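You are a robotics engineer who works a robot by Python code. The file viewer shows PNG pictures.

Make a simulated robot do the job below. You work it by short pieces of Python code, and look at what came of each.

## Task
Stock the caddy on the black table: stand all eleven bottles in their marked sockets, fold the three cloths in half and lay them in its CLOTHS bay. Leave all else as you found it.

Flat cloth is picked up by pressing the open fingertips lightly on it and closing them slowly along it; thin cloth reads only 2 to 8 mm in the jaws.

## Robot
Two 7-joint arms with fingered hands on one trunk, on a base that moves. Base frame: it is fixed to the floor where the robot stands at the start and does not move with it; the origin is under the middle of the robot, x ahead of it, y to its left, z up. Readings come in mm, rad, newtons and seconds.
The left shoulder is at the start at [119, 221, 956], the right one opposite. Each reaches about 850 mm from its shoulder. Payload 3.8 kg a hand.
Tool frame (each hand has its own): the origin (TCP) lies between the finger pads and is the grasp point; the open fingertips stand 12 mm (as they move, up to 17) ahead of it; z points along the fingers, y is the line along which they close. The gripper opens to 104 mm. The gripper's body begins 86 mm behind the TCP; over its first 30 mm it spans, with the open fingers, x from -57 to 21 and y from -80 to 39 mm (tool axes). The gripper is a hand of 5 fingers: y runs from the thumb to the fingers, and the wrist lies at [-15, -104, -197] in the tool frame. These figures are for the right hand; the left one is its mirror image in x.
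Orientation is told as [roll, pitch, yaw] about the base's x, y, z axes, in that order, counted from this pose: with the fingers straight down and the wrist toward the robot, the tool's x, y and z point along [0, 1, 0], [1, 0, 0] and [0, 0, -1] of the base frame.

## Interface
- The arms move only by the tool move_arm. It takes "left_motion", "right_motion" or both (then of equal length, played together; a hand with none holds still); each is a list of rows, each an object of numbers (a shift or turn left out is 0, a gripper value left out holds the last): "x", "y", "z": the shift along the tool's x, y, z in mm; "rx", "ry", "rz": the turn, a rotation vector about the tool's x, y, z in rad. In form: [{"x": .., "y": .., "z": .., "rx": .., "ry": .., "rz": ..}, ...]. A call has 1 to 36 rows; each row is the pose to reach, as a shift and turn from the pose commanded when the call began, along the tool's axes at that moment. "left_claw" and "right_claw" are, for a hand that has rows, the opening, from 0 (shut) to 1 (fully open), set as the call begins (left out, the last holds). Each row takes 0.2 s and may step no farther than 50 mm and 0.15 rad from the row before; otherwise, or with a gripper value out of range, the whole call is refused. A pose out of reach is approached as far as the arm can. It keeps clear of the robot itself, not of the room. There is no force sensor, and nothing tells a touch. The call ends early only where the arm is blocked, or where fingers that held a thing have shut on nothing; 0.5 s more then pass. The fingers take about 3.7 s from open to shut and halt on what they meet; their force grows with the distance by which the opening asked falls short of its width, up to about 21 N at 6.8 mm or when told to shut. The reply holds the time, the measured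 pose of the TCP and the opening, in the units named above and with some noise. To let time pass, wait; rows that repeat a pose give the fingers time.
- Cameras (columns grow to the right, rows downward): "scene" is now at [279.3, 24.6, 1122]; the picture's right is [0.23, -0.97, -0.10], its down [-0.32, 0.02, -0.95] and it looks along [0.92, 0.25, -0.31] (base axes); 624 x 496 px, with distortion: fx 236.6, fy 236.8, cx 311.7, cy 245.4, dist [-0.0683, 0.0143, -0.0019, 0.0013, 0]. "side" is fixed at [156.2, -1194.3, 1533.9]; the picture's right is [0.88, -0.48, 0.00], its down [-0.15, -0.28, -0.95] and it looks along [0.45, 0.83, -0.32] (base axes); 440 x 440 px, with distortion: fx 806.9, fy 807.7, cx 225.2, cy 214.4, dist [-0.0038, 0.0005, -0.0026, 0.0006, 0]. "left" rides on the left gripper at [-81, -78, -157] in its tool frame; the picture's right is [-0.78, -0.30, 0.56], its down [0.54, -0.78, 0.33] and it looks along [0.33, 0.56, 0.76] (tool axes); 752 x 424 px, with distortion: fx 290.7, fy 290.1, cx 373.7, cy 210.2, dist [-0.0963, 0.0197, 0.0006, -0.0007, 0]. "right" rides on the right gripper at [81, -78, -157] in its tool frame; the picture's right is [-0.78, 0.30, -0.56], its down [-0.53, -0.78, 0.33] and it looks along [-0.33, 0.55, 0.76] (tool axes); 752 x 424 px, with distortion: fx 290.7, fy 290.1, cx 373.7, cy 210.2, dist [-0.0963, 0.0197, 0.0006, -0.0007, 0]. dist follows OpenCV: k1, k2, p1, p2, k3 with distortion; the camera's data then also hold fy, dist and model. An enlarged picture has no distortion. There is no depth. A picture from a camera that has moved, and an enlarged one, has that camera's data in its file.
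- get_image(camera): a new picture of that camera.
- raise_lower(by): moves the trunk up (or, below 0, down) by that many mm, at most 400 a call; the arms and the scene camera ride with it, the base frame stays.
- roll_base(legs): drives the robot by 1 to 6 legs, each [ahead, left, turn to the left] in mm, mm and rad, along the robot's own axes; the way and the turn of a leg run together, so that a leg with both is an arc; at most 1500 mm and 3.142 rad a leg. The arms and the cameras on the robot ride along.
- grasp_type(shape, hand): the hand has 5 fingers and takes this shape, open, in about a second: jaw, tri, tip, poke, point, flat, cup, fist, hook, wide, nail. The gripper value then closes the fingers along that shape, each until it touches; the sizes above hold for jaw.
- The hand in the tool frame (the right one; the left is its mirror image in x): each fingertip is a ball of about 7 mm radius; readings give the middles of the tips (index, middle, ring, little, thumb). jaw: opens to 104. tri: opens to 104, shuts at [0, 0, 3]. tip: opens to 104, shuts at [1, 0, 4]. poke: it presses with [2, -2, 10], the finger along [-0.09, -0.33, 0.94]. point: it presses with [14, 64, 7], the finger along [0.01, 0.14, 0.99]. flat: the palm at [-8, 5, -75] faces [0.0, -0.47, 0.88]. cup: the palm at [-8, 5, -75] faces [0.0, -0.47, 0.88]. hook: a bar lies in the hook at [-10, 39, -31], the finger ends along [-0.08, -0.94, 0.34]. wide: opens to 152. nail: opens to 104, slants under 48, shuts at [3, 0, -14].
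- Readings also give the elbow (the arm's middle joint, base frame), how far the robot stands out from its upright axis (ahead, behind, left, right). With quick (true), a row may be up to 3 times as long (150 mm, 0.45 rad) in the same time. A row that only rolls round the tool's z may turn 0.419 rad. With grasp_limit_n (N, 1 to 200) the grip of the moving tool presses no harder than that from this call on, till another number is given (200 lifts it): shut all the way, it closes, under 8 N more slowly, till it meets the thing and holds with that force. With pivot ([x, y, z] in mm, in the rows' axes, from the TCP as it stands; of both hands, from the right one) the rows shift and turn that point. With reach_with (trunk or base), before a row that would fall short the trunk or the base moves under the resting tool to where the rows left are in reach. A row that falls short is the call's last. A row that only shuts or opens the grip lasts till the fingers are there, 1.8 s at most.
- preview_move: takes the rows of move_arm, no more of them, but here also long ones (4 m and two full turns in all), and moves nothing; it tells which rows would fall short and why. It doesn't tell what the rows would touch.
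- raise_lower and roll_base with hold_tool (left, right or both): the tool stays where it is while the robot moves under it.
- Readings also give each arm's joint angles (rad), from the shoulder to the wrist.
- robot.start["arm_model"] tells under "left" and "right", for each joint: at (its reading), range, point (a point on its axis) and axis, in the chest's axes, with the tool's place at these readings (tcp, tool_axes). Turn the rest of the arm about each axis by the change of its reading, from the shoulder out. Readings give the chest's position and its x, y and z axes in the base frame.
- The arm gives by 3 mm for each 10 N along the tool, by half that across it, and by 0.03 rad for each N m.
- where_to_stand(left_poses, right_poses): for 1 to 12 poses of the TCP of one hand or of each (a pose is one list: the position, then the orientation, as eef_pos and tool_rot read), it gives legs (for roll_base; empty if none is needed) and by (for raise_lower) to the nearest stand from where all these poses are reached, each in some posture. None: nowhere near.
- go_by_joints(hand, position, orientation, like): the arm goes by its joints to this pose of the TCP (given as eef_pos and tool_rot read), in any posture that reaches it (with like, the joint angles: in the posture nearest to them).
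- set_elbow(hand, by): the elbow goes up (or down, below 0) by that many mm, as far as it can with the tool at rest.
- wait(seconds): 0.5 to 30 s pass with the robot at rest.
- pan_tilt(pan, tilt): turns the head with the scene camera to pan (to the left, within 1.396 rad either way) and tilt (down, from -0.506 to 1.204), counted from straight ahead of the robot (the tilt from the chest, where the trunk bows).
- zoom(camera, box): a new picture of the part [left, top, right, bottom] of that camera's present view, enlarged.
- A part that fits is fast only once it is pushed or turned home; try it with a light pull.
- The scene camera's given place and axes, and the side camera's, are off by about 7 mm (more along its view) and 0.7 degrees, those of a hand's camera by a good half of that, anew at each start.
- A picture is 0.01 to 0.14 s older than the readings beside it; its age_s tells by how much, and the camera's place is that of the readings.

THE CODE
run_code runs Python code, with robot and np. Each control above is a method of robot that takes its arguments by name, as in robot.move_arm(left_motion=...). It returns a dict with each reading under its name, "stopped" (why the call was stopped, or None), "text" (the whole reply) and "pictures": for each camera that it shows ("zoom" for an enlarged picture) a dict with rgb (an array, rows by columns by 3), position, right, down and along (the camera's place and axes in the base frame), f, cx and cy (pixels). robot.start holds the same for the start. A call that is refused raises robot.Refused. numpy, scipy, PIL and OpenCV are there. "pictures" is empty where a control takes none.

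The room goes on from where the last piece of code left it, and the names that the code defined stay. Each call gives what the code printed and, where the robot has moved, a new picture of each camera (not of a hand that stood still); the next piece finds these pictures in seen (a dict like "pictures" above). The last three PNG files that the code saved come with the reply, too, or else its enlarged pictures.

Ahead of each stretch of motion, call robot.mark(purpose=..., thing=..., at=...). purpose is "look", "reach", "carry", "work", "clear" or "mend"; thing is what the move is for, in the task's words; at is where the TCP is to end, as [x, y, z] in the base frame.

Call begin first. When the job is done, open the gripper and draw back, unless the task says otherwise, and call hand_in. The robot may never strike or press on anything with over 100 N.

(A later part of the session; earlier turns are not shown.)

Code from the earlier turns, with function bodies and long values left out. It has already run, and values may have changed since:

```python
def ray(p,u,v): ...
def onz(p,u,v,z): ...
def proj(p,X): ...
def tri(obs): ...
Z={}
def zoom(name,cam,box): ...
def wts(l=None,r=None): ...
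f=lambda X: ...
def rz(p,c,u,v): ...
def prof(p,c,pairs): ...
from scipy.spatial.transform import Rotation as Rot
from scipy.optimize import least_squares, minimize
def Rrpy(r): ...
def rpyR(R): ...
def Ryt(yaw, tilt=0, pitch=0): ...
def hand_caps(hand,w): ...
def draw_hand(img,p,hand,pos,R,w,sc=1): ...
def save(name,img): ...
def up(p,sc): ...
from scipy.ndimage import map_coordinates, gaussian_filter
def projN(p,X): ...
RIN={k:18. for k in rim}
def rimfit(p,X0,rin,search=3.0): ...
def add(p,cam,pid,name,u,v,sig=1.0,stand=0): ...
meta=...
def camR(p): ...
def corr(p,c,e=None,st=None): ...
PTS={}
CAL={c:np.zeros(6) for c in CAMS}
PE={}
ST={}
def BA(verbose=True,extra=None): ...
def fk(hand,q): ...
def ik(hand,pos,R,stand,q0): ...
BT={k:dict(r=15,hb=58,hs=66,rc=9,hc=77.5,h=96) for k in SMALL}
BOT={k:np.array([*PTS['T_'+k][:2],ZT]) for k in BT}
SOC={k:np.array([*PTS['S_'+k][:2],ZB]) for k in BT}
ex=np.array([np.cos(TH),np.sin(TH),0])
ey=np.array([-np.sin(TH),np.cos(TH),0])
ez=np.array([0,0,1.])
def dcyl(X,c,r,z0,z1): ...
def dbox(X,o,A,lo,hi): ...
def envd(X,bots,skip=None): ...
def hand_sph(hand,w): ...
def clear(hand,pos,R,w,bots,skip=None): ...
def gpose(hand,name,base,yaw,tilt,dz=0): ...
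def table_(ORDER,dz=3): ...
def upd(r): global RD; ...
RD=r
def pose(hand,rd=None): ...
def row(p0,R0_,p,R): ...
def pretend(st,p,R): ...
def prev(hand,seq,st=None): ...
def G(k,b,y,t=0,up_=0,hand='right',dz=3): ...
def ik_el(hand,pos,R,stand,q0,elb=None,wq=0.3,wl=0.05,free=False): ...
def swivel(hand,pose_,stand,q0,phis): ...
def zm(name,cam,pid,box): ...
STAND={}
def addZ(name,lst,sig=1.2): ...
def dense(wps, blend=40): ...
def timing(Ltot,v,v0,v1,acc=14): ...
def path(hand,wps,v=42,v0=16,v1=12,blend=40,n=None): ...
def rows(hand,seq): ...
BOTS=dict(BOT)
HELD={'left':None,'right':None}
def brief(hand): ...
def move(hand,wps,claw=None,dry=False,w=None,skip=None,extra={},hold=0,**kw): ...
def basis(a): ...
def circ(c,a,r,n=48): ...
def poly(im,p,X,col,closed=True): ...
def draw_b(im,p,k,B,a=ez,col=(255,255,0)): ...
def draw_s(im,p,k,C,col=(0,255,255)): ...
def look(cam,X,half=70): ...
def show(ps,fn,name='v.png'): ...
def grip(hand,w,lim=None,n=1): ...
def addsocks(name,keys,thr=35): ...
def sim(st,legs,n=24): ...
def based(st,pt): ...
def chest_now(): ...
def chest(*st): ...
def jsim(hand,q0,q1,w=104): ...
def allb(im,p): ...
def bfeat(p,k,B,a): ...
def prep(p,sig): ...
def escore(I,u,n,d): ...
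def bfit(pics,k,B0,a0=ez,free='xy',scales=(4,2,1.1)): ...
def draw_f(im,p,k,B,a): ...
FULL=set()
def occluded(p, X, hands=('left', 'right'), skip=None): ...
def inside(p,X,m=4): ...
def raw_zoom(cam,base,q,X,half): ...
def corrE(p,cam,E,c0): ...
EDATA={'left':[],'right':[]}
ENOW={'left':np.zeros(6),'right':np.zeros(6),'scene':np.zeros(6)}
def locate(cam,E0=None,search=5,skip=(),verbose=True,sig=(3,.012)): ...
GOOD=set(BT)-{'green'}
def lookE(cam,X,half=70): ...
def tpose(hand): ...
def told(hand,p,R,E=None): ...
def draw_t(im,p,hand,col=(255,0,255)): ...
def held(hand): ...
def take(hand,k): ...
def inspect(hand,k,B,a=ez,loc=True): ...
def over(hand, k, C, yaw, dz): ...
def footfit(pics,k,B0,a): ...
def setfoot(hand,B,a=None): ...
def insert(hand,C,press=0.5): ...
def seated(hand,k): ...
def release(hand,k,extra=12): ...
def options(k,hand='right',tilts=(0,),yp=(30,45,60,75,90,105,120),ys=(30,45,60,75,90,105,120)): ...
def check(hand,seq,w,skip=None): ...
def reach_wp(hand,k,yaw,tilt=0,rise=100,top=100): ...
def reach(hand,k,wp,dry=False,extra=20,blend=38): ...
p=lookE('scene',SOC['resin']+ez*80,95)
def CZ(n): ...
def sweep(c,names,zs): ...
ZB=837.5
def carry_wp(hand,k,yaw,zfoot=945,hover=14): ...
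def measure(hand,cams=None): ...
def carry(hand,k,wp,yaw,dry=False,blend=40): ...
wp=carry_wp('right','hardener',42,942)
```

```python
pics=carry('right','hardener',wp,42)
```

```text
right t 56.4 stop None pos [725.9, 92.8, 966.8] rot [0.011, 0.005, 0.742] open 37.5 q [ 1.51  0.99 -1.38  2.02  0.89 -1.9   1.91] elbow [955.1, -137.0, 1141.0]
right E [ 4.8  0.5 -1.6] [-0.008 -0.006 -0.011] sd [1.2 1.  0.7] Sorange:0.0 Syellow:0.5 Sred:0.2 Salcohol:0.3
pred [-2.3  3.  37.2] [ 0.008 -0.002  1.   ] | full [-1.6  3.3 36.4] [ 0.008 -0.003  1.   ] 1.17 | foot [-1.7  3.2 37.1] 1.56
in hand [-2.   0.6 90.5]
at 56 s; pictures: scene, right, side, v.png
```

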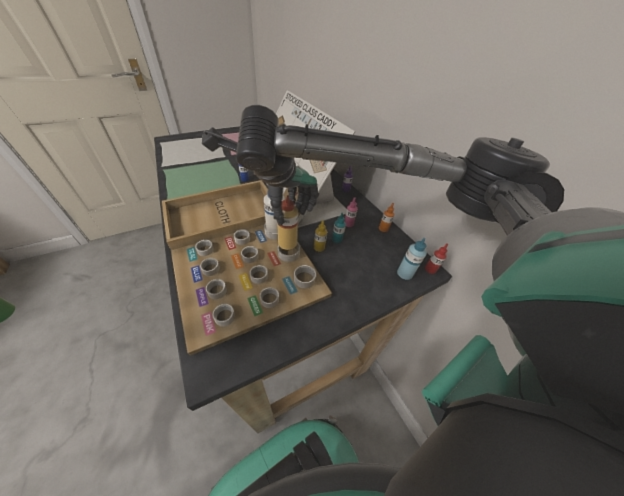

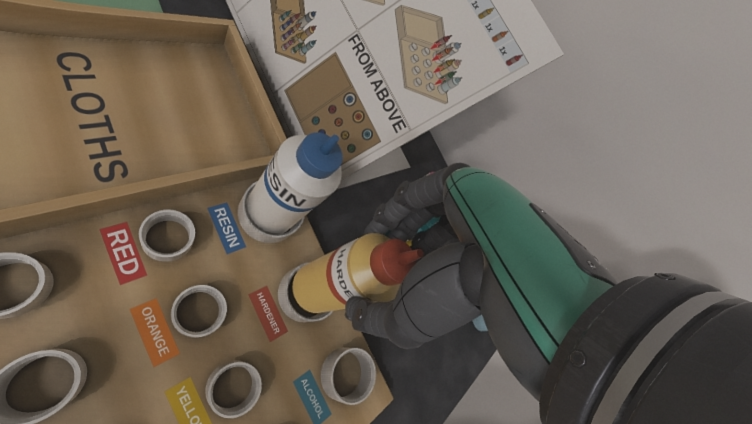

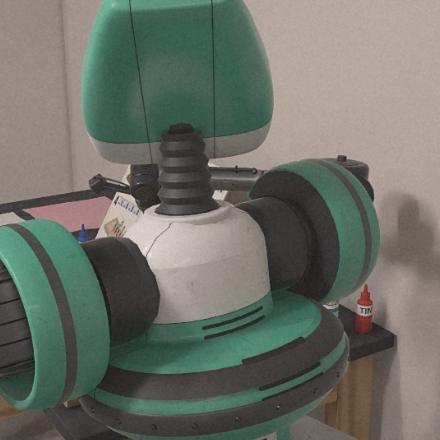

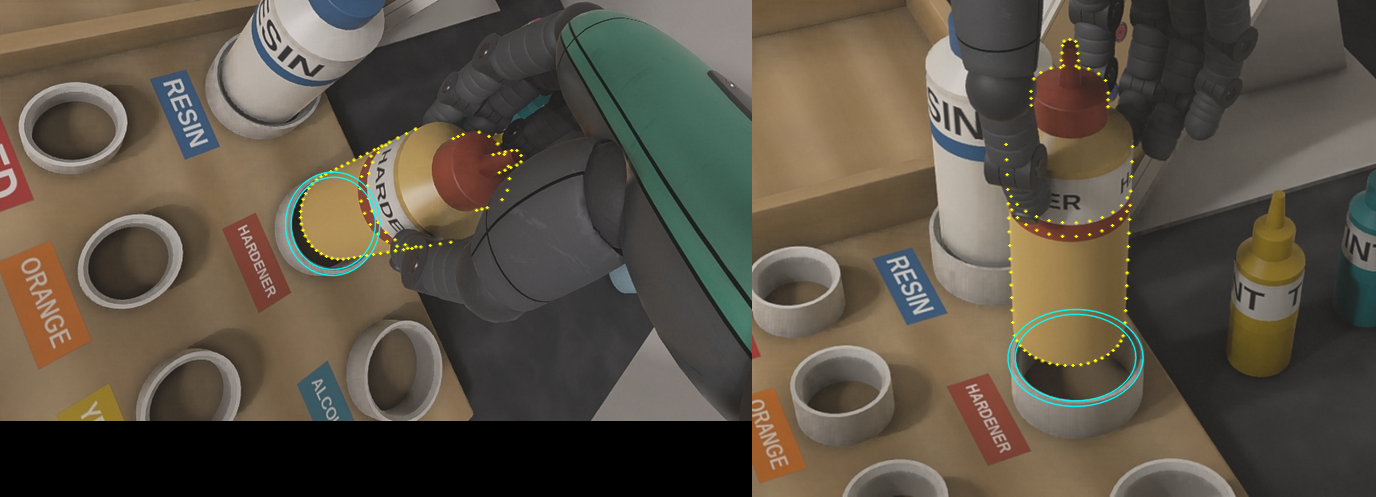

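```python
def insert(hand,C,press=0.3):
    k,B,a=held(hand); dz=B[2]-C[2]; zr=PTS['S_'+k][2]-C[2]
    hs=[zr+max((dz-zr)*0.5,4),zr+2,zr-6,zr*0.3,-press]
    seq=[told(hand,*over(hand,k,C,None,h_)) for h_ in hs]
    upd(robot.move_arm(**{hand+'_motion':rows(hand,seq)})); brief(hand); m=pose(hand)[0]-seq[-1][0]; print('miss',np.round(m,1)); return m
def place(hand,k,extra=12):
    m=insert(hand,SOC[k]); pics=[lookE(c,SOC[k]+ez*BT[k]['h']*0.4,BT[k]['h']*0.55+22) for c in (hand,'scene')]
    B,a,sc_=bfit(pics,k,SOC[k],ez,free='xyz'); print('fit',np.round(B-SOC[k],1),sc_)
    ok=np.linalg.norm(m)<3 and abs(B[2]-ZB)<4 and not RD['stopped']
    if ok:
        release(hand,k,extra); pics=[lookE(c,SOC[k]+ez*BT[k]['h']*0.4,BT[k]['h']*0.55+22) for c in (hand,'scene')]
    else: print('NOT RELEASED')
    show(pics,lambda im,p:(draw_b(im,p,k,SOC[k]),draw_s(im,p,k,SOC[k]))); return ok
if place('right','hardener',14):
    options('alcohol')
```

```text
right t 57.9 stop None pos [727.2, 90.0, 930.9] rot [0.004, 0.002, 0.74] open 38.4 q [ 1.44  0.99 -1.41  2.02  0.83 -1.85  1.94] elbow [955.9, -139.1, 1128.0]
miss [0.3 0.1 1.5]
fit [0.7 0.2 0.3] 0.91
right t 59.3 stop None pos [727.2, 90.4, 929.4] rot [0.002, 0.003, 0.74] open 59.5 q [ 1.44  0.99 -1.41  2.02  0.83 -1.84  1.94] elbow [955.9, -139.1, 1128.0]
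[[5.8, 37.4, 3.4], [-13.0, 37.1, 4.0], [-27.1, 37.1, 0.2], [-42.7, 39.3, -11.9], [-0.1, -38.7, 3.5]]
pick  0 30:10red 45:13red 60:24red 75:36red 90:50red 105:46wal 120:22wal
place 0 30:40har 45:28har 60:18har 75:11har 90:11har 105:11har 120:7har
at 59 s; pictures: scene, right, side, v.png
```

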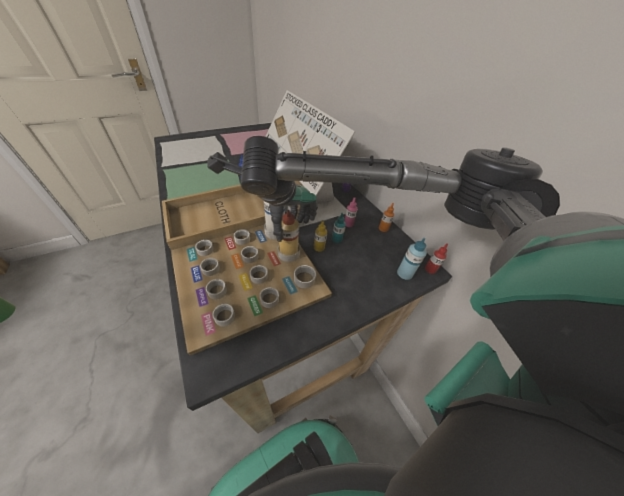

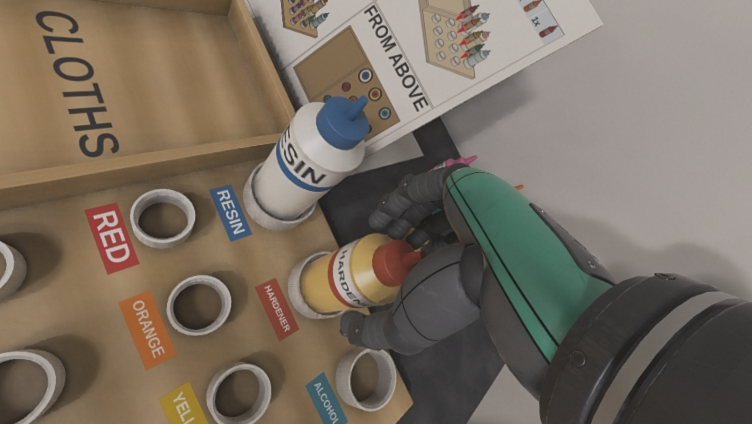

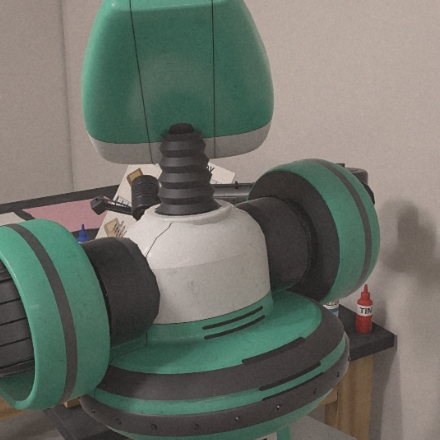

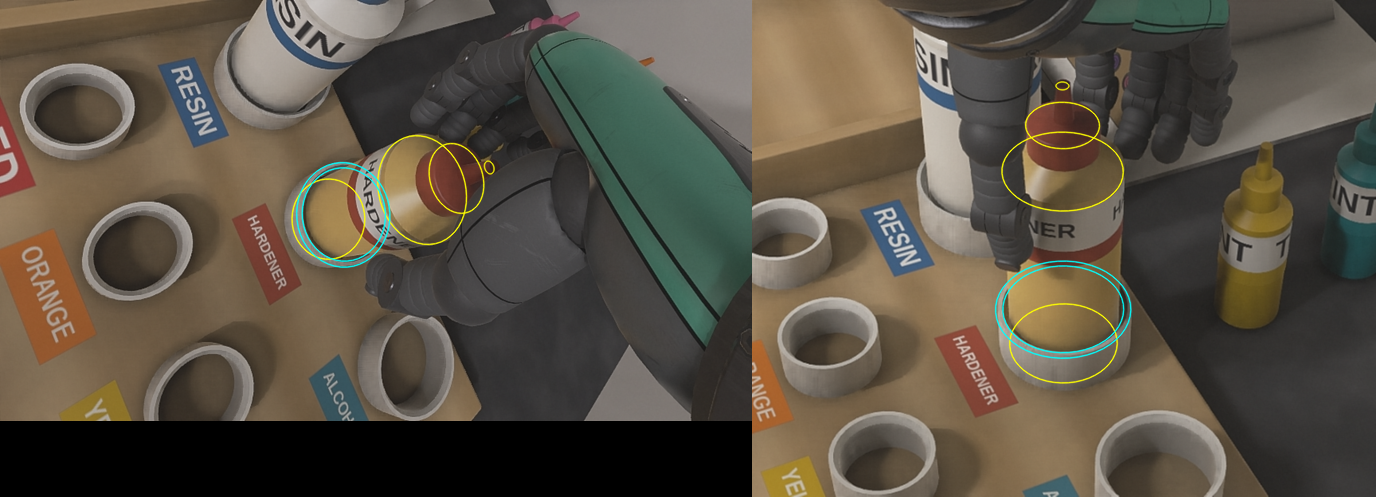

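```python
def Epred(hand,p,R):
    if not EDATA[hand]: return np.zeros(6)
    w=np.array([1/(np.linalg.norm(d['pose'][0]-p)**2+(200*Rot.from_matrix(d['pose'][1]@R.T).magnitude())**2+40**2)**1.5/(np.trace(d['cov'][:3,:3])+1.5) for d in EDATA[hand]])
    return (w[:,None]*np.array([d['E'] for d in EDATA[hand]])).sum(0)/w.sum()
def toldP(hand,p,R): return told(hand,p,R,Epred(hand,p,R))
def reach_wp(hand,k,yaw,tilt=0,rise=100,top=100):
    g=toldP(hand,*G(k,BOT,yaw,tilt,0,hand)); p0,R=pose(hand); return [(p0+ez*rise,R),(g[0]+ez*top,g[1]),g]
def carry_wp(hand,k,yaw,zfoot=945,hover=14):
    _,B,a=held(hand); p0,R=pose(hand); dz=PTS['S_'+k][2]-ZB+hover
    h=toldP(hand,*over(hand,k,SOC[k],yaw,dz)); return [(p0+ez*(zfoot-B[2]),R),(h[0]+ez*(zfoot-ZB-dz),h[1]),h]
def move(hand,wps,claw=None,dry=False,w=None,skip=None,extra={},hold=0,**kw):
    seq=path(hand,wps,**kw); seq+=[seq[-1]]*hold; rw=rows(hand,seq)
    if dry:
        t=robot.preview_move(**{hand+'_motion':rw})['text'].split('\n')[0]
        print(check(hand,seq,w or RD[hand+'_opening'],skip), '|', t); return 'every row' in t
    a={hand+'_motion':rw}; a.update(extra)
    if claw is not None: a[hand+'_claw']=float(claw)
    upd(robot.move_arm(**a)); brief(hand); ENOW[hand]=Epred(hand,*pose(hand)); print('miss',np.round(pose(hand)[0]-seq[-1][0],1))
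    if 'short' in RD['text'] or RD['stopped']: print(RD['text'][:600])
    return RD
wp=reach_wp('right','alcohol',85,0,85,100)
ok=reach('right','alcohol',wp,dry=True,blend=32)
```

```text
hand 5har 13har 24har 38har 63har 84yel 95tea 96alc 67alc 49alc 28alc 13alc 5alc 5alc | every row is in reach
at 59 s; pictures: scene, side
```

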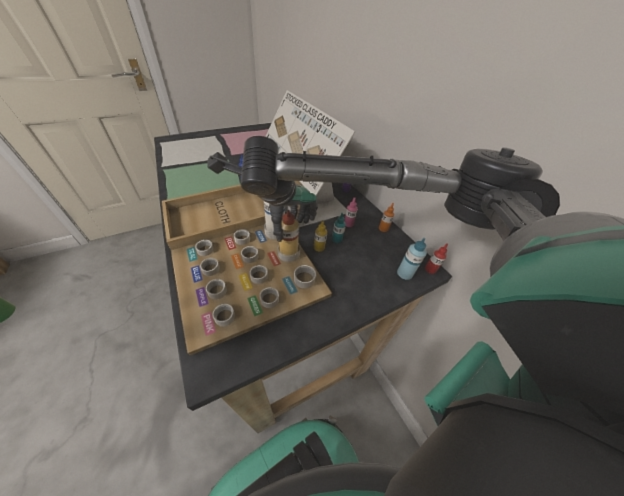

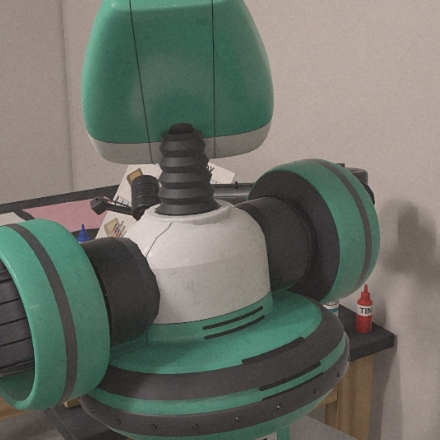

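```python
pa,pb=reach('right','alcohol',wp,extra=22,blend=32)
```

```text
right t 62.5 stop None pos [988.7, -63.0, 903.0] rot [0.01, -0.014, 1.492] open 60.8 q [ 1.57  2.31 -1.75  2.31  1.21 -0.68  0.4 ] elbow [1025.0, -487.9, 1185.1]
miss [ 0.8  0.1 -0.6]
right no landmarks
grip point in tool frame [-1.7 -0.2  2.9]
at 62 s; pictures: scene, right, side, v.png
```

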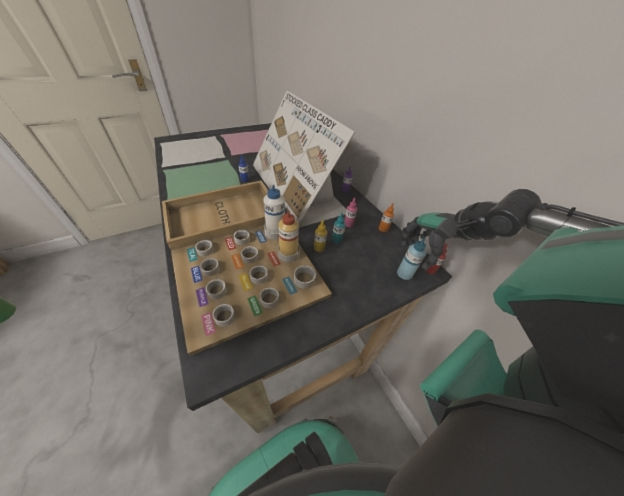

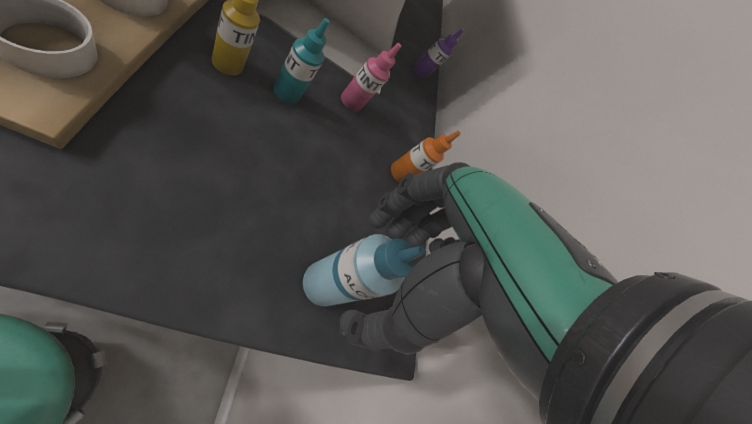

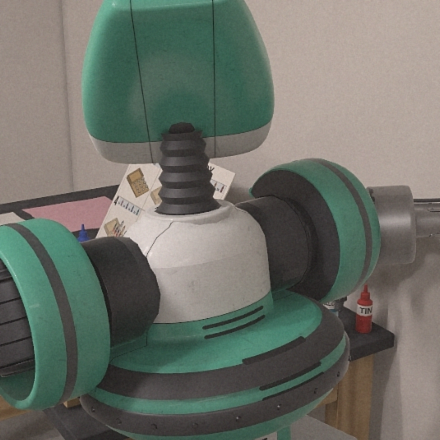

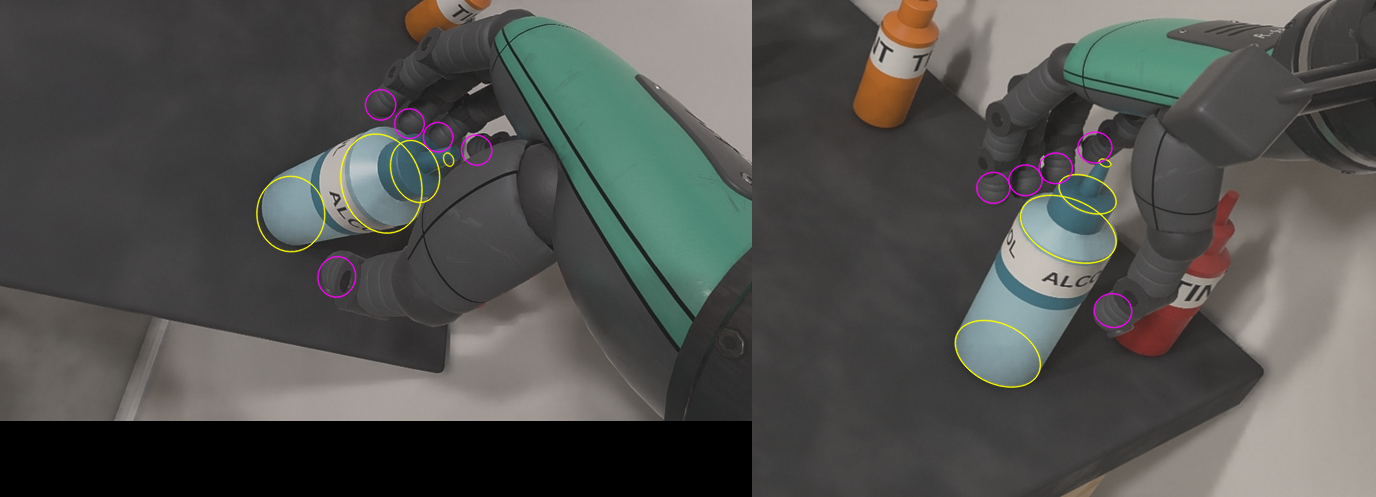

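```python
def bsearch(p,k,B,rad=7):
    I=prep(p,3); best=max((escore(I,*bfeat(p,k,B+np.array([a,b,0.]),ez),3),a,b) for a in np.arange(-rad,rad+.1,1.75) for b in np.arange(-rad,rad+.1,1.75))
    return bfit([p],k,B+np.array([best[1],best[2],0.]),free='xy',scales=(2.2,1.1))
def locate(cam,E0=None,search=5,skip=(),verbose=True,sig=(3,.008)):
    base=robot.get_image(camera=cam)['pictures'][cam]
    c0=pose(cam)[0] if cam!='scene' else np.array([750,50,850.]); E0=ENOW[cam].copy() if E0 is None else np.array(E0,float); E=E0.copy(); obs=[]; rej=[]
    def solve():
        def res(E_):
            r=[(E_-E0)/np.array([sig[0]]*3+[sig[1]]*3)]
            for z,X,u,s_,n in obs:
                q=corrE(z,cam,E_,c0); r.append((projN(q,X)-u)*np.linalg.norm(X-q['position'])/z['f']/s_)
            return np.concatenate(r)
        a=least_squares(res,E,x_scale=[1,1,1,.004,.004,.004])
        return least_squares(res,a.x,loss='soft_l1',f_scale=1.5,x_scale=[1,1,1,.004,.004,.004])
    q=corrE(base,cam,E,c0)
    for k in sorted(BT,key=lambda k:np.linalg.norm(SOC[k]-q['position'])):
        X=PTS['S_'+k]; ring=circ(X,ez,RIN[k]+1,16)
        if k in FULL or k in skip or inside(q,ring).mean()<0.9 or occluded(q,ring).mean()>0.3: continue
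        z=raw_zoom(cam,base,q,X,60); u,sc_,dz=rimfit(corrE(z,cam,E,c0),X,RIN[k]-0.8,search if len(obs)<2 else 3)
        if sc_>33 and abs(dz)<9: obs.append((z,X,u,0.3,'S'+k)); E=solve().x; q=corrE(base,cam,E,c0)
        else: rej.append(('S'+k,round(sc_)))
    for k,B in sorted(BOTS.items(),key=lambda kb:np.linalg.norm(kb[1]-q['position'])):
        ax=B+np.outer(np.linspace(0,BT[k]['h'],9),ez)
        if k not in GOOD or inside(q,ax).mean()<0.85 or occluded(q,ax,skip=k).mean()>0.45 or np.linalg.norm(B-q['position'])>700: continue
        mid=B+ez*BT[k]['h']*0.5; z=raw_zoom(cam,base,q,mid,BT[k]['h']*0.75); qq=corrE(z,cam,E,c0)
        Bf,a,sc_=bsearch(qq,k,B,7 if len(obs)<2 else 3.5)
        if sc_>0.8 and np.linalg.norm(Bf-B)<9: obs.append((z,mid,projN(qq,Bf+mid-B),0.5,k)); E=solve().x; q=corrE(base,cam,E,c0)
        else: rej.append((k,sc_))
    if obs:
        sol=solve(); E=sol.x; rr=sol.fun[6:].reshape(-1,2); cov=np.linalg.inv(sol.jac.T@sol.jac)
        if verbose: print(cam,'E',np.round(E[:3],1),np.round(E[3:],4),'sd',np.round(np.sqrt(np.diag(cov))[:3],1),' '.join('%s:%.1f'%(o[4],np.linalg.norm(e)*o[3]) for o,e in zip(obs,rr)),rej)
        if cam!='scene': EDATA[cam].append(dict(q=np.array(RD[cam+'_joint angles']),pose=pose(cam),chest=chest_now(),E=E.copy(),cov=cov,obs=[({a:b for a,b in o[0].items() if a!='rgb'},)+o[1:] for o in obs]))
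    else: print(cam,'no landmarks',rej)
    ENOW[cam]=E; return E
pa,pb=inspect('right','alcohol',BOTS['alcohol'])
```

```text
right E [ 6.1 -5.2 -5.2] [-0.015 -0.013 -0.004] sd [0.9 0.7 1.5] alcohol:0.1 teal:0.1 pink:0.1 [('purple', np.float64(0.79))]
grip point in tool frame [-1.8  2.6  0.3]
at 62 s; pictures: v.png
```

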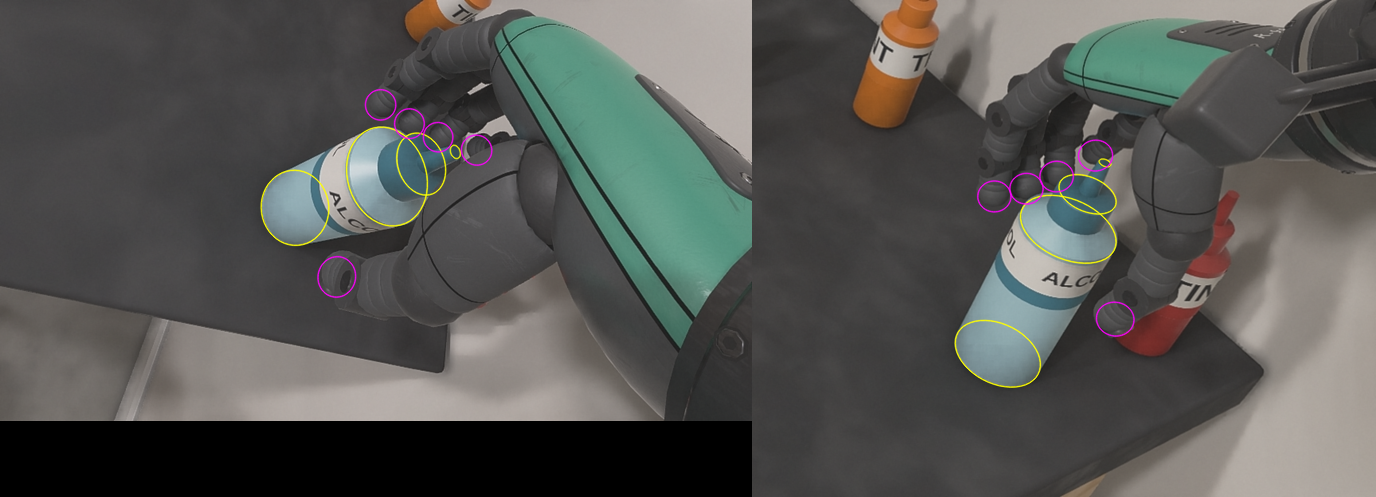

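```python
def close(hand,k,force):
    p0,R=tpose(hand); B=BOTS[k]; gp=R.T@(B+ez*(BT[k]['hb']-9)-p0); want=np.array([-2.5 if hand=='right' else 2.5,0.6,3.5])
    d=R@(gp-want); d[2]=d[2] if d[2]<-1.5 or d[2]>4 else 0; d=R.T@d
    rw=[dict(x=float(d[0]),y=float(d[1]),z=float(d[2]))]*2 if np.linalg.norm(d)>1.3 else [dict(x=0.)]
    upd(robot.move_arm(**{hand+'_motion':rw,hand+'_claw':(2*BT[k]['r']-(10 if BT[k]['r']>15 else 9))/104,'grasp_limit_n':force})); brief(hand); print(np.round(d,1),RD[hand+'_fingertips'])
    take(hand,k); GOOD.discard(k)
close('right','alcohol',12)
wp=carry_wp('right','alcohol',58,895)
ok=carry('right','alcohol',wp,58,dry=True,blend=30)
```

```text
right t 63.3 stop None pos [987.5, -61.1, 903.1] rot [0.01, -0.014, 1.494] open 36.9 q [ 1.57  2.3  -1.75  2.31  1.2  -0.69  0.41] elbow [1025.9, -485.9, 1184.8]
[ 0.7  2.  -0. ] [[5.7, 25.4, 3.8], [-11.1, 26.1, 4.3], [-27.1, 23.8, 1.2], [-42.8, 25.8, -12.2], [0.3, -24.1, 2.7]]
hand 39red 43red 60wal 76wal 108wal 119tea 103yel 87har 61har 46har 41har 37har
load 43red 43red 47red 67red 102red 91cad 58cad 33cad 30cad 28cad 19cad 8cad | right hand would fall short: row 6, 7, 8, 9, 10, 11, 12 (row 6: joint 4 at its end (1 is at the shoulder); short by 34.0 mm and 0.07 rad; another posture of the arm reaches the last pose; with reach_with the robot looks for a place from which the rows are in reach)
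at 63 s; pictures: scene, right, side
```

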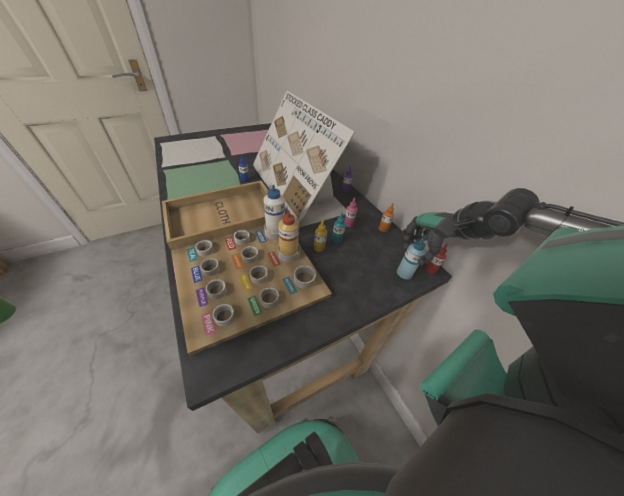

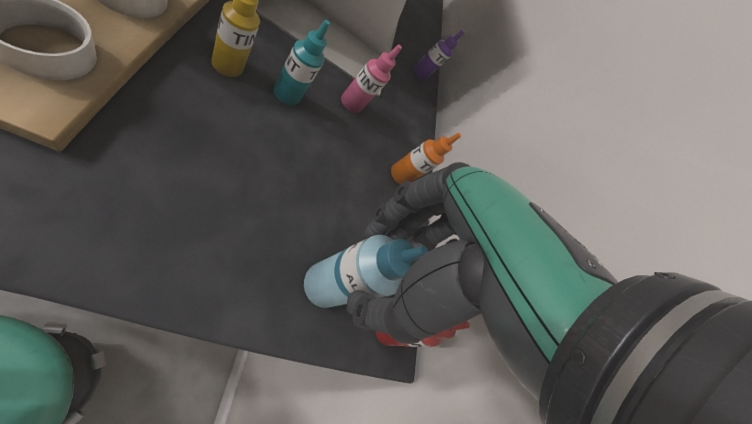

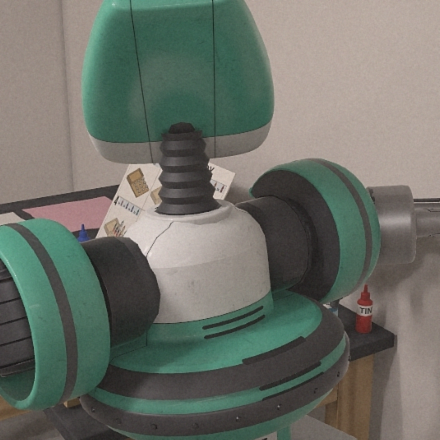

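```python
import re
def state():
    o=robot.preview_move(right_motion=[dict(x=0.)]); print(o['text'][:300])
state()
via=toldP('right',*over('right','alcohol',np.array([860,22,895.]),62,0))
wp2=[wp[0],via,wp[1],wp[2]]
ok=carry('right','alcohol',wp2,58,dry=True,blend=40)
```

```text
every row is in reach
right fingertips at the last pose, as now bent (base frame): [[984.0, -35.0, 899.0], [1001.0, -36.0, 899.0], [1016.0, -39.0, 902.0], [1033.0, -39.0, 915.0], [986.0, -85.0, 900.0]]
hand 39red 44red 60wal 74wal 99wal 89tea 76yel 66yel 57har 46har 41har 37har
load 43red 43red 48red 68red 101red 78tea 59yel 43cad 30cad 30cad 20cad 8cad | every row is in reach
at 63 s; pictures: scene, side
```

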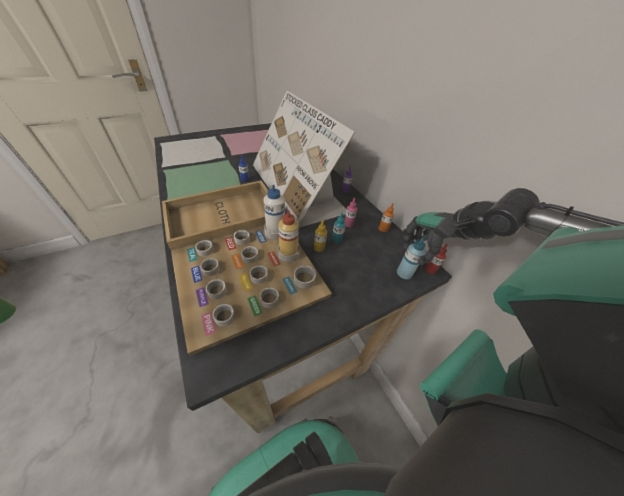

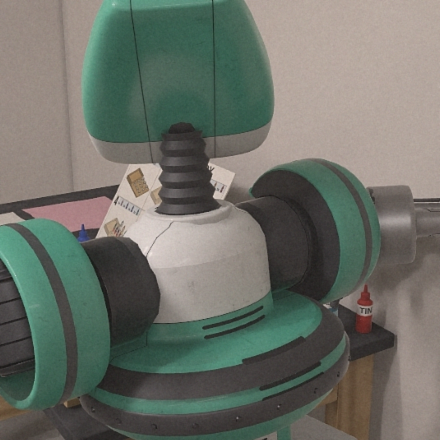

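```python
upd(robot.wait(seconds=0.5)); print(RD['right_opening'],RD['right_fingertips'])
if RD['right_opening']<36: pics=carry('right','alcohol',wp2,58,blend=40)
```

```text
33.5 [[6.5, 23.9, 4.0], [-11.6, 26.0, 4.8], [-26.6, 20.6, 0.5], [-43.0, 22.1, -11.9], [0.3, -24.1, 2.7]]
right t 66.7 stop None pos [730.6, 0.5, 954.2] rot [0.009, 0.002, 1.023] open 31.6 q [ 1.51  1.25 -1.46  2.44  0.87 -1.77  1.85] elbow [1005.8, -193.2, 1152.2]
miss [-0.3 -0.4  0.6]
right E [ 3.4  0.5 -2.2] [-0.008 -0.014 -0.014] sd [0.4 0.4 0.7] Sgreen:0.5 Syellow:0.4 Sorange:0.2 Sblue:0.3 Sred:0.5 Steal:0.5 yellow:0.6 [('purple', np.float64(0.51))]
pred [-2.5  0.8 36. ] [-0.002  0.003  1.   ] | full [-2.1  1.2 37. ] [0.022 0.015 1.   ] 1.0 | foot [-1.5  1.5 36.1] 1.47
in hand [-3.3  1.9 78.4]
at 67 s; pictures: scene, right, side, v.png
```

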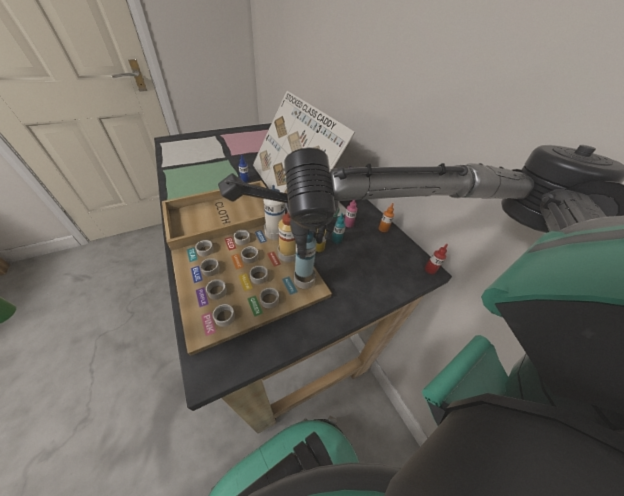

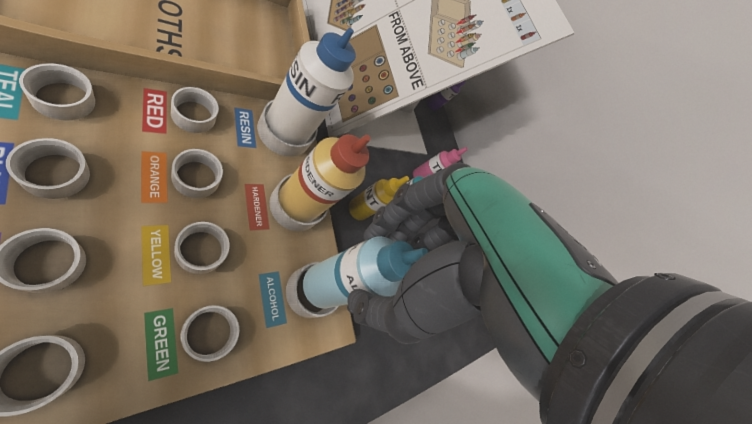

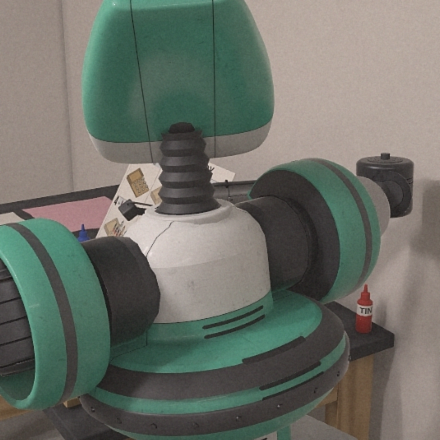

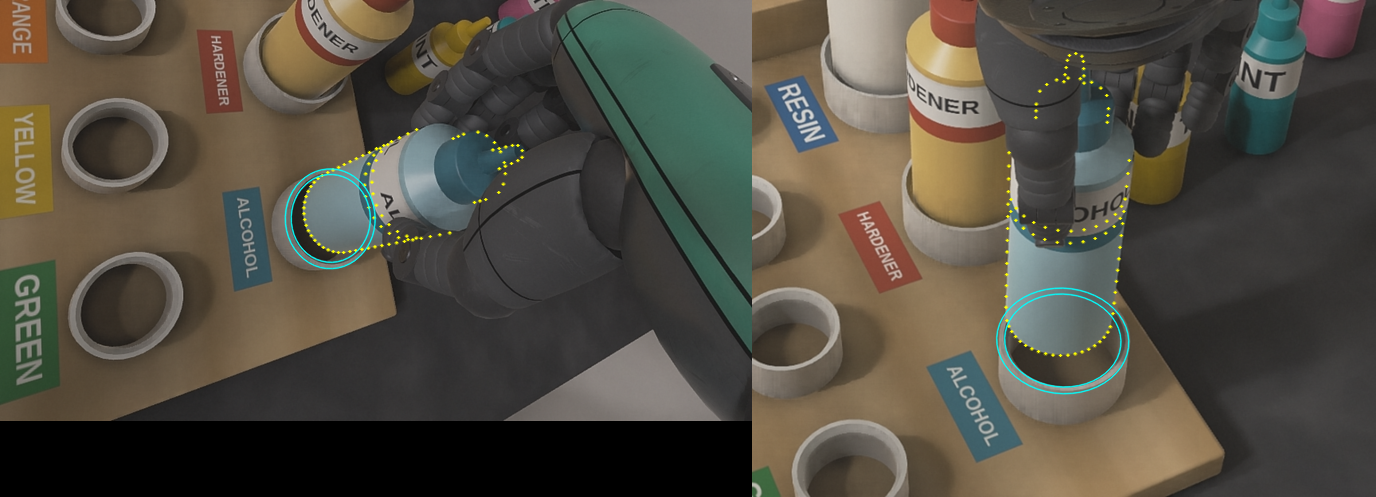

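```python
if place('right','alcohol',14):
    options('yellow',yp=(95,105,112,120),ys=(20,30,45,60,90,105,120)); options('green','left',ys=(45,60,75,90,105))
```

```text
right t 68.2 stop None pos [732.7, -0.6, 919.2] rot [0.01, 0.002, 1.025] open 32.9 q [ 1.43  1.25 -1.51  2.43  0.76 -1.71  1.88] elbow [1006.8, -196.0, 1141.1]
miss [0.5 0.7 1.4]
fit [ 1.   0.6 -3.2] 0.79
right t 69.7 stop None pos [733.0, -0.9, 918.0] rot [0.009, 0.004, 1.023] open 53.9 q [ 1.43  1.25 -1.51  2.43  0.76 -1.71  1.88] elbow [1006.8, -196.0, 1141.1]
[[5.8, 34.2, 4.1], [-10.9, 34.1, 4.5], [-27.2, 33.7, 1.2], [-43.4, 37.2, -11.8], [0.1, -34.4, 3.1]]
pick  0 95:11tea 105:20tea 112:26tea 120:27cad
place 0 20:14alc 30:17cad 45:17cad 60:8har 90:14har 105:17cad 120:17cad
place 0 45:17cad 60:17cad 75:17cad 90:17cad 105:17cad
at 70 s; pictures: scene, right, side, v.png
```

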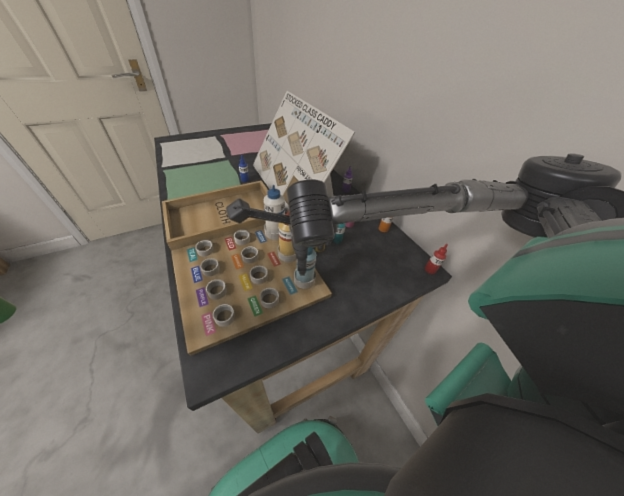

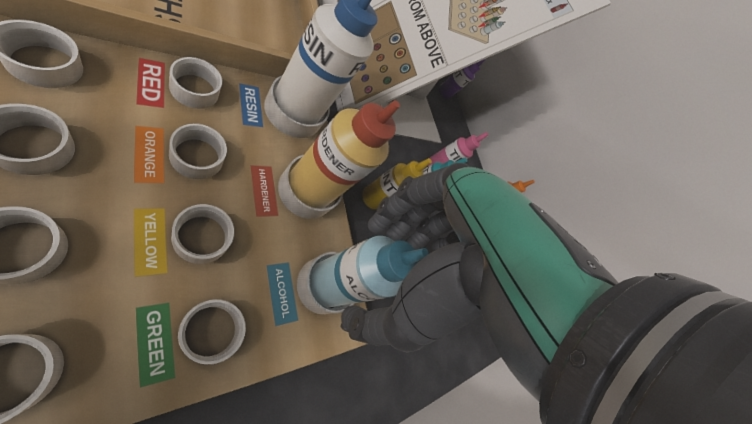

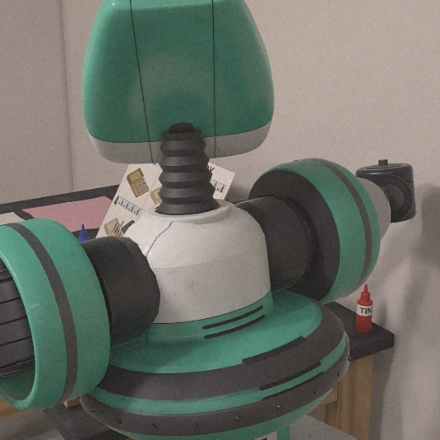

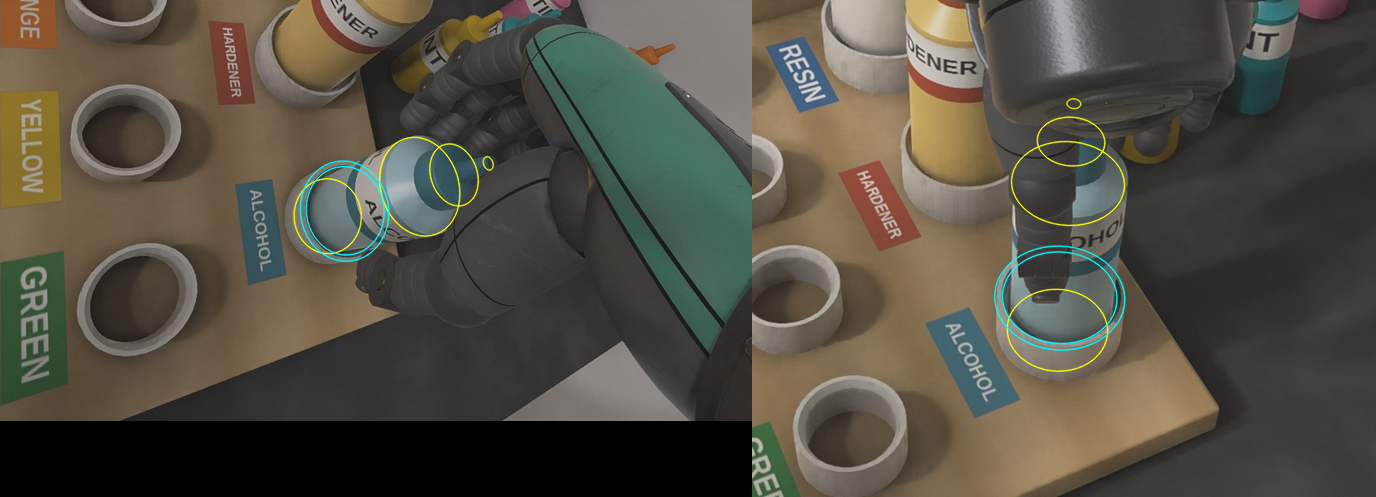

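```python
locate('left')
k,B,a=held('left'); p=lookE('left',B+a*45,60); Bf,af,sc_=bfit([p],k,B,a,free='xy'); print(Bf-B,sc_); setfoot('left',Bf); print(HELD['left'])
def both(wl,wr,dry=False,cl=None,cr=None,kl={},kr={},wl_=None,wr_=None,extra={}):
    n=max(len(path('left',wl,**kl)),len(path('right',wr,**kr))); sl=path('left',wl,n=n,**kl); sr=path('right',wr,n=n,**kr)
    return both_seq(sl,sr,dry,cl,cr,extra)
def both_seq(sl,sr,dry=False,cl=None,cr=None,extra={}):
    a=dict(left_motion=rows('left',sl),right_motion=rows('right',sr))
    if dry:
        wl_=cl*104 if cl is not None else RD['left_opening']; wr_=cr*104 if cr is not None else RD['right_opening']
        print('L',check('left',sl,wl_)); print('R',check('right',sr,wr_)); g=[]
        for (p,R),(p2,R2) in zip(sl,sr):
            A,ra=hand_sph('left',wl_); B_,rb=hand_sph('right',wr_); g.append(int((np.linalg.norm((A@R.T+p)[:,None]-(B_@R2.T+p2)[None],axis=2)-ra[:,None]-rb[None]).min()))
        print('between',g); t=robot.preview_move(**a)['text']; print('\n'.join(l for l in t.split('\n') if 'fingertips' not in l)); return 'every row' in t
    if cl is not None: a['left_claw']=float(cl)
    if cr is not None: a['right_claw']=float(cr)
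    a.update(extra); upd(robot.move_arm(**a))
    for h,sq in(('left',sl),('right',sr)): brief(h); ENOW[h]=Epred(h,*pose(h)); print('miss',np.round(pose(h)[0]-sq[-1][0],1))
    if 'short' in RD['text'] or RD['stopped']: print(RD['text'][:600])
wr=reach_wp('right','yellow',112,0,100,150)
h=told('left',*over('left','green',SOC['green'],72,17.3+16)); wl=[(h[0]+np.array([-30,0,75]),h[1]),h]
ok=both(wl,wr,dry=True,cr=52/104,kl=dict(v=40,blend=40),kr=dict(blend=35,v1=8))
```

```text
left E [-1.1  1.8 -0.4] [ 0.001  0.002 -0.003] sd [0.5 0.6 1. ] Spink:0.2 Spurple:0.1 Sblue:0.4 Sgreen:0.0 Syellow:0.0 Steal:0.2 Sorange:0.0 Sred:0.1 []
[-1.445 -0.979 -0.   ] 1.03
('green', array([ 4.24 , -0.85 , 52.484]), array([-0.005,  0.   , -1.   ]))
L hand 226tab 213cad 195cad 178cad 165cad 156cad 150cad 144cad 138cad 132cad 105alc 79alc 61alc 50alc 45alc
load 199cad 182cad 161cad 141cad 125cad 115cad 109cad 103cad 97cad 91cad 79cad 58cad 34cad 18cad 9cad
R hand 4alc 11alc 24alc 38alc 42alc 44har 46har 51har 60har 67har 59car 26yel 12yel 6yel 6yel
between [224, 195, 163, 143, 132, 124, 118, 116, 116, 114, 98, 86, 82, 74, 71]
every row is in reach
at 70 s; pictures: scene, side, 297_zoom.png, 298_zoom.png, 300_zoom.png
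```

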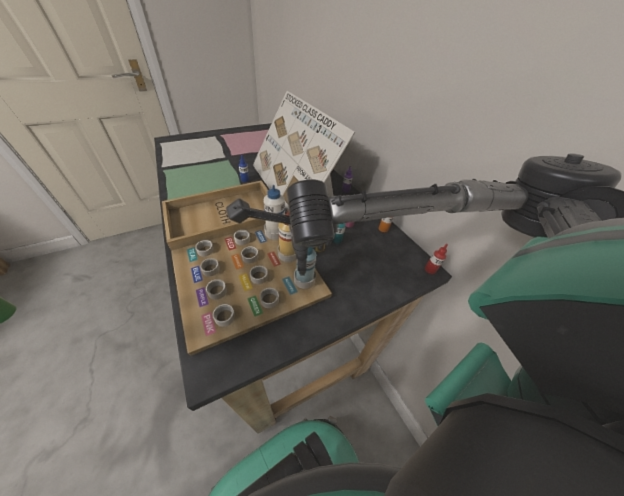

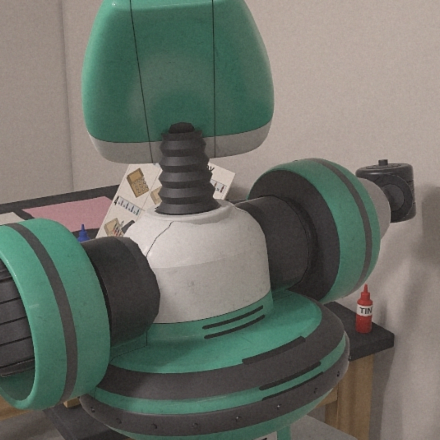

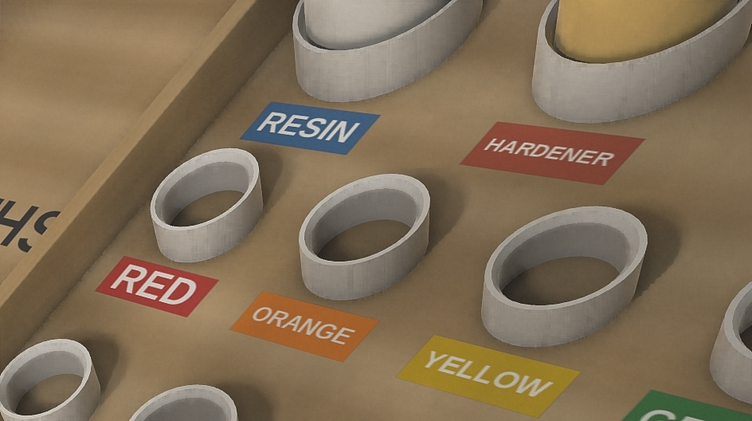

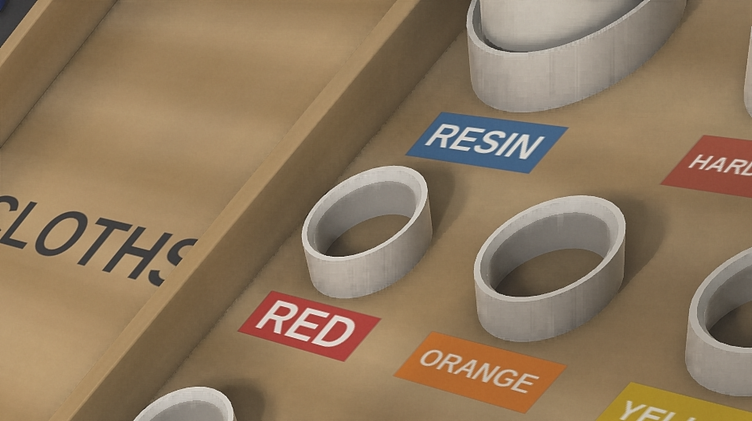

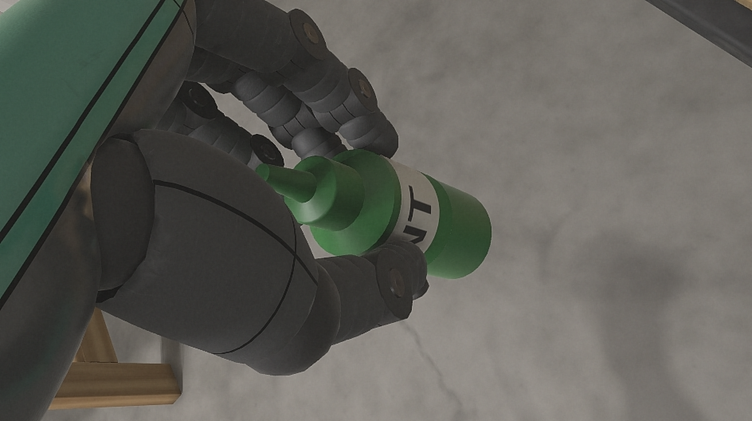

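```python
robot.mark(purpose='carry',thing='green bottle (the right hand goes on to the yellow bottle)',at=over('left','green',SOC['green'],72,0)[0].tolist())
both(wl,wr,kl=dict(v=40,blend=40),kr=dict(blend=35,v1=8))
pics=measure('left')
```

```text
left t 73.3 stop None pos [652.9, -26.6, 923.6] rot [-0.011, 0.002, 1.26] open 22.0 q [ 1.3   0.09 -1.42  1.85  0.63 -1.52  1.16] elbow [284.0, -163.8, 1061.9]
miss [-0.2 -0.1 -0.1]
right t 73.3 stop None pos [817.9, 96.6, 874.4] rot [0.004, -0.014, 1.96] open 54.2 q [ 1.3   1.53 -1.47  1.99  1.19 -0.69  0.4 ] elbow [1042.2, -266.1, 1155.9]
miss [ 0.4 -0.  -0.6]
left E [-0.3  2.4 -0.8] [-0.002  0.003 -0.   ] sd [0.7 0.3 0.5] Spink:0.0 yellow:0.1 blue:0.0 []
pred [ 0.7  0.1 32.7] [-0.003  0.006  1.   ] | full [ 1.2 -0.  32.6] [-0.011  0.008  1.   ] 0.98 | foot [ 1.1 -0.8 34. ] 1.14
in hand [ 3.6 -1.6 51.2]
at 73 s; pictures: scene, right, left, side, v.png
```

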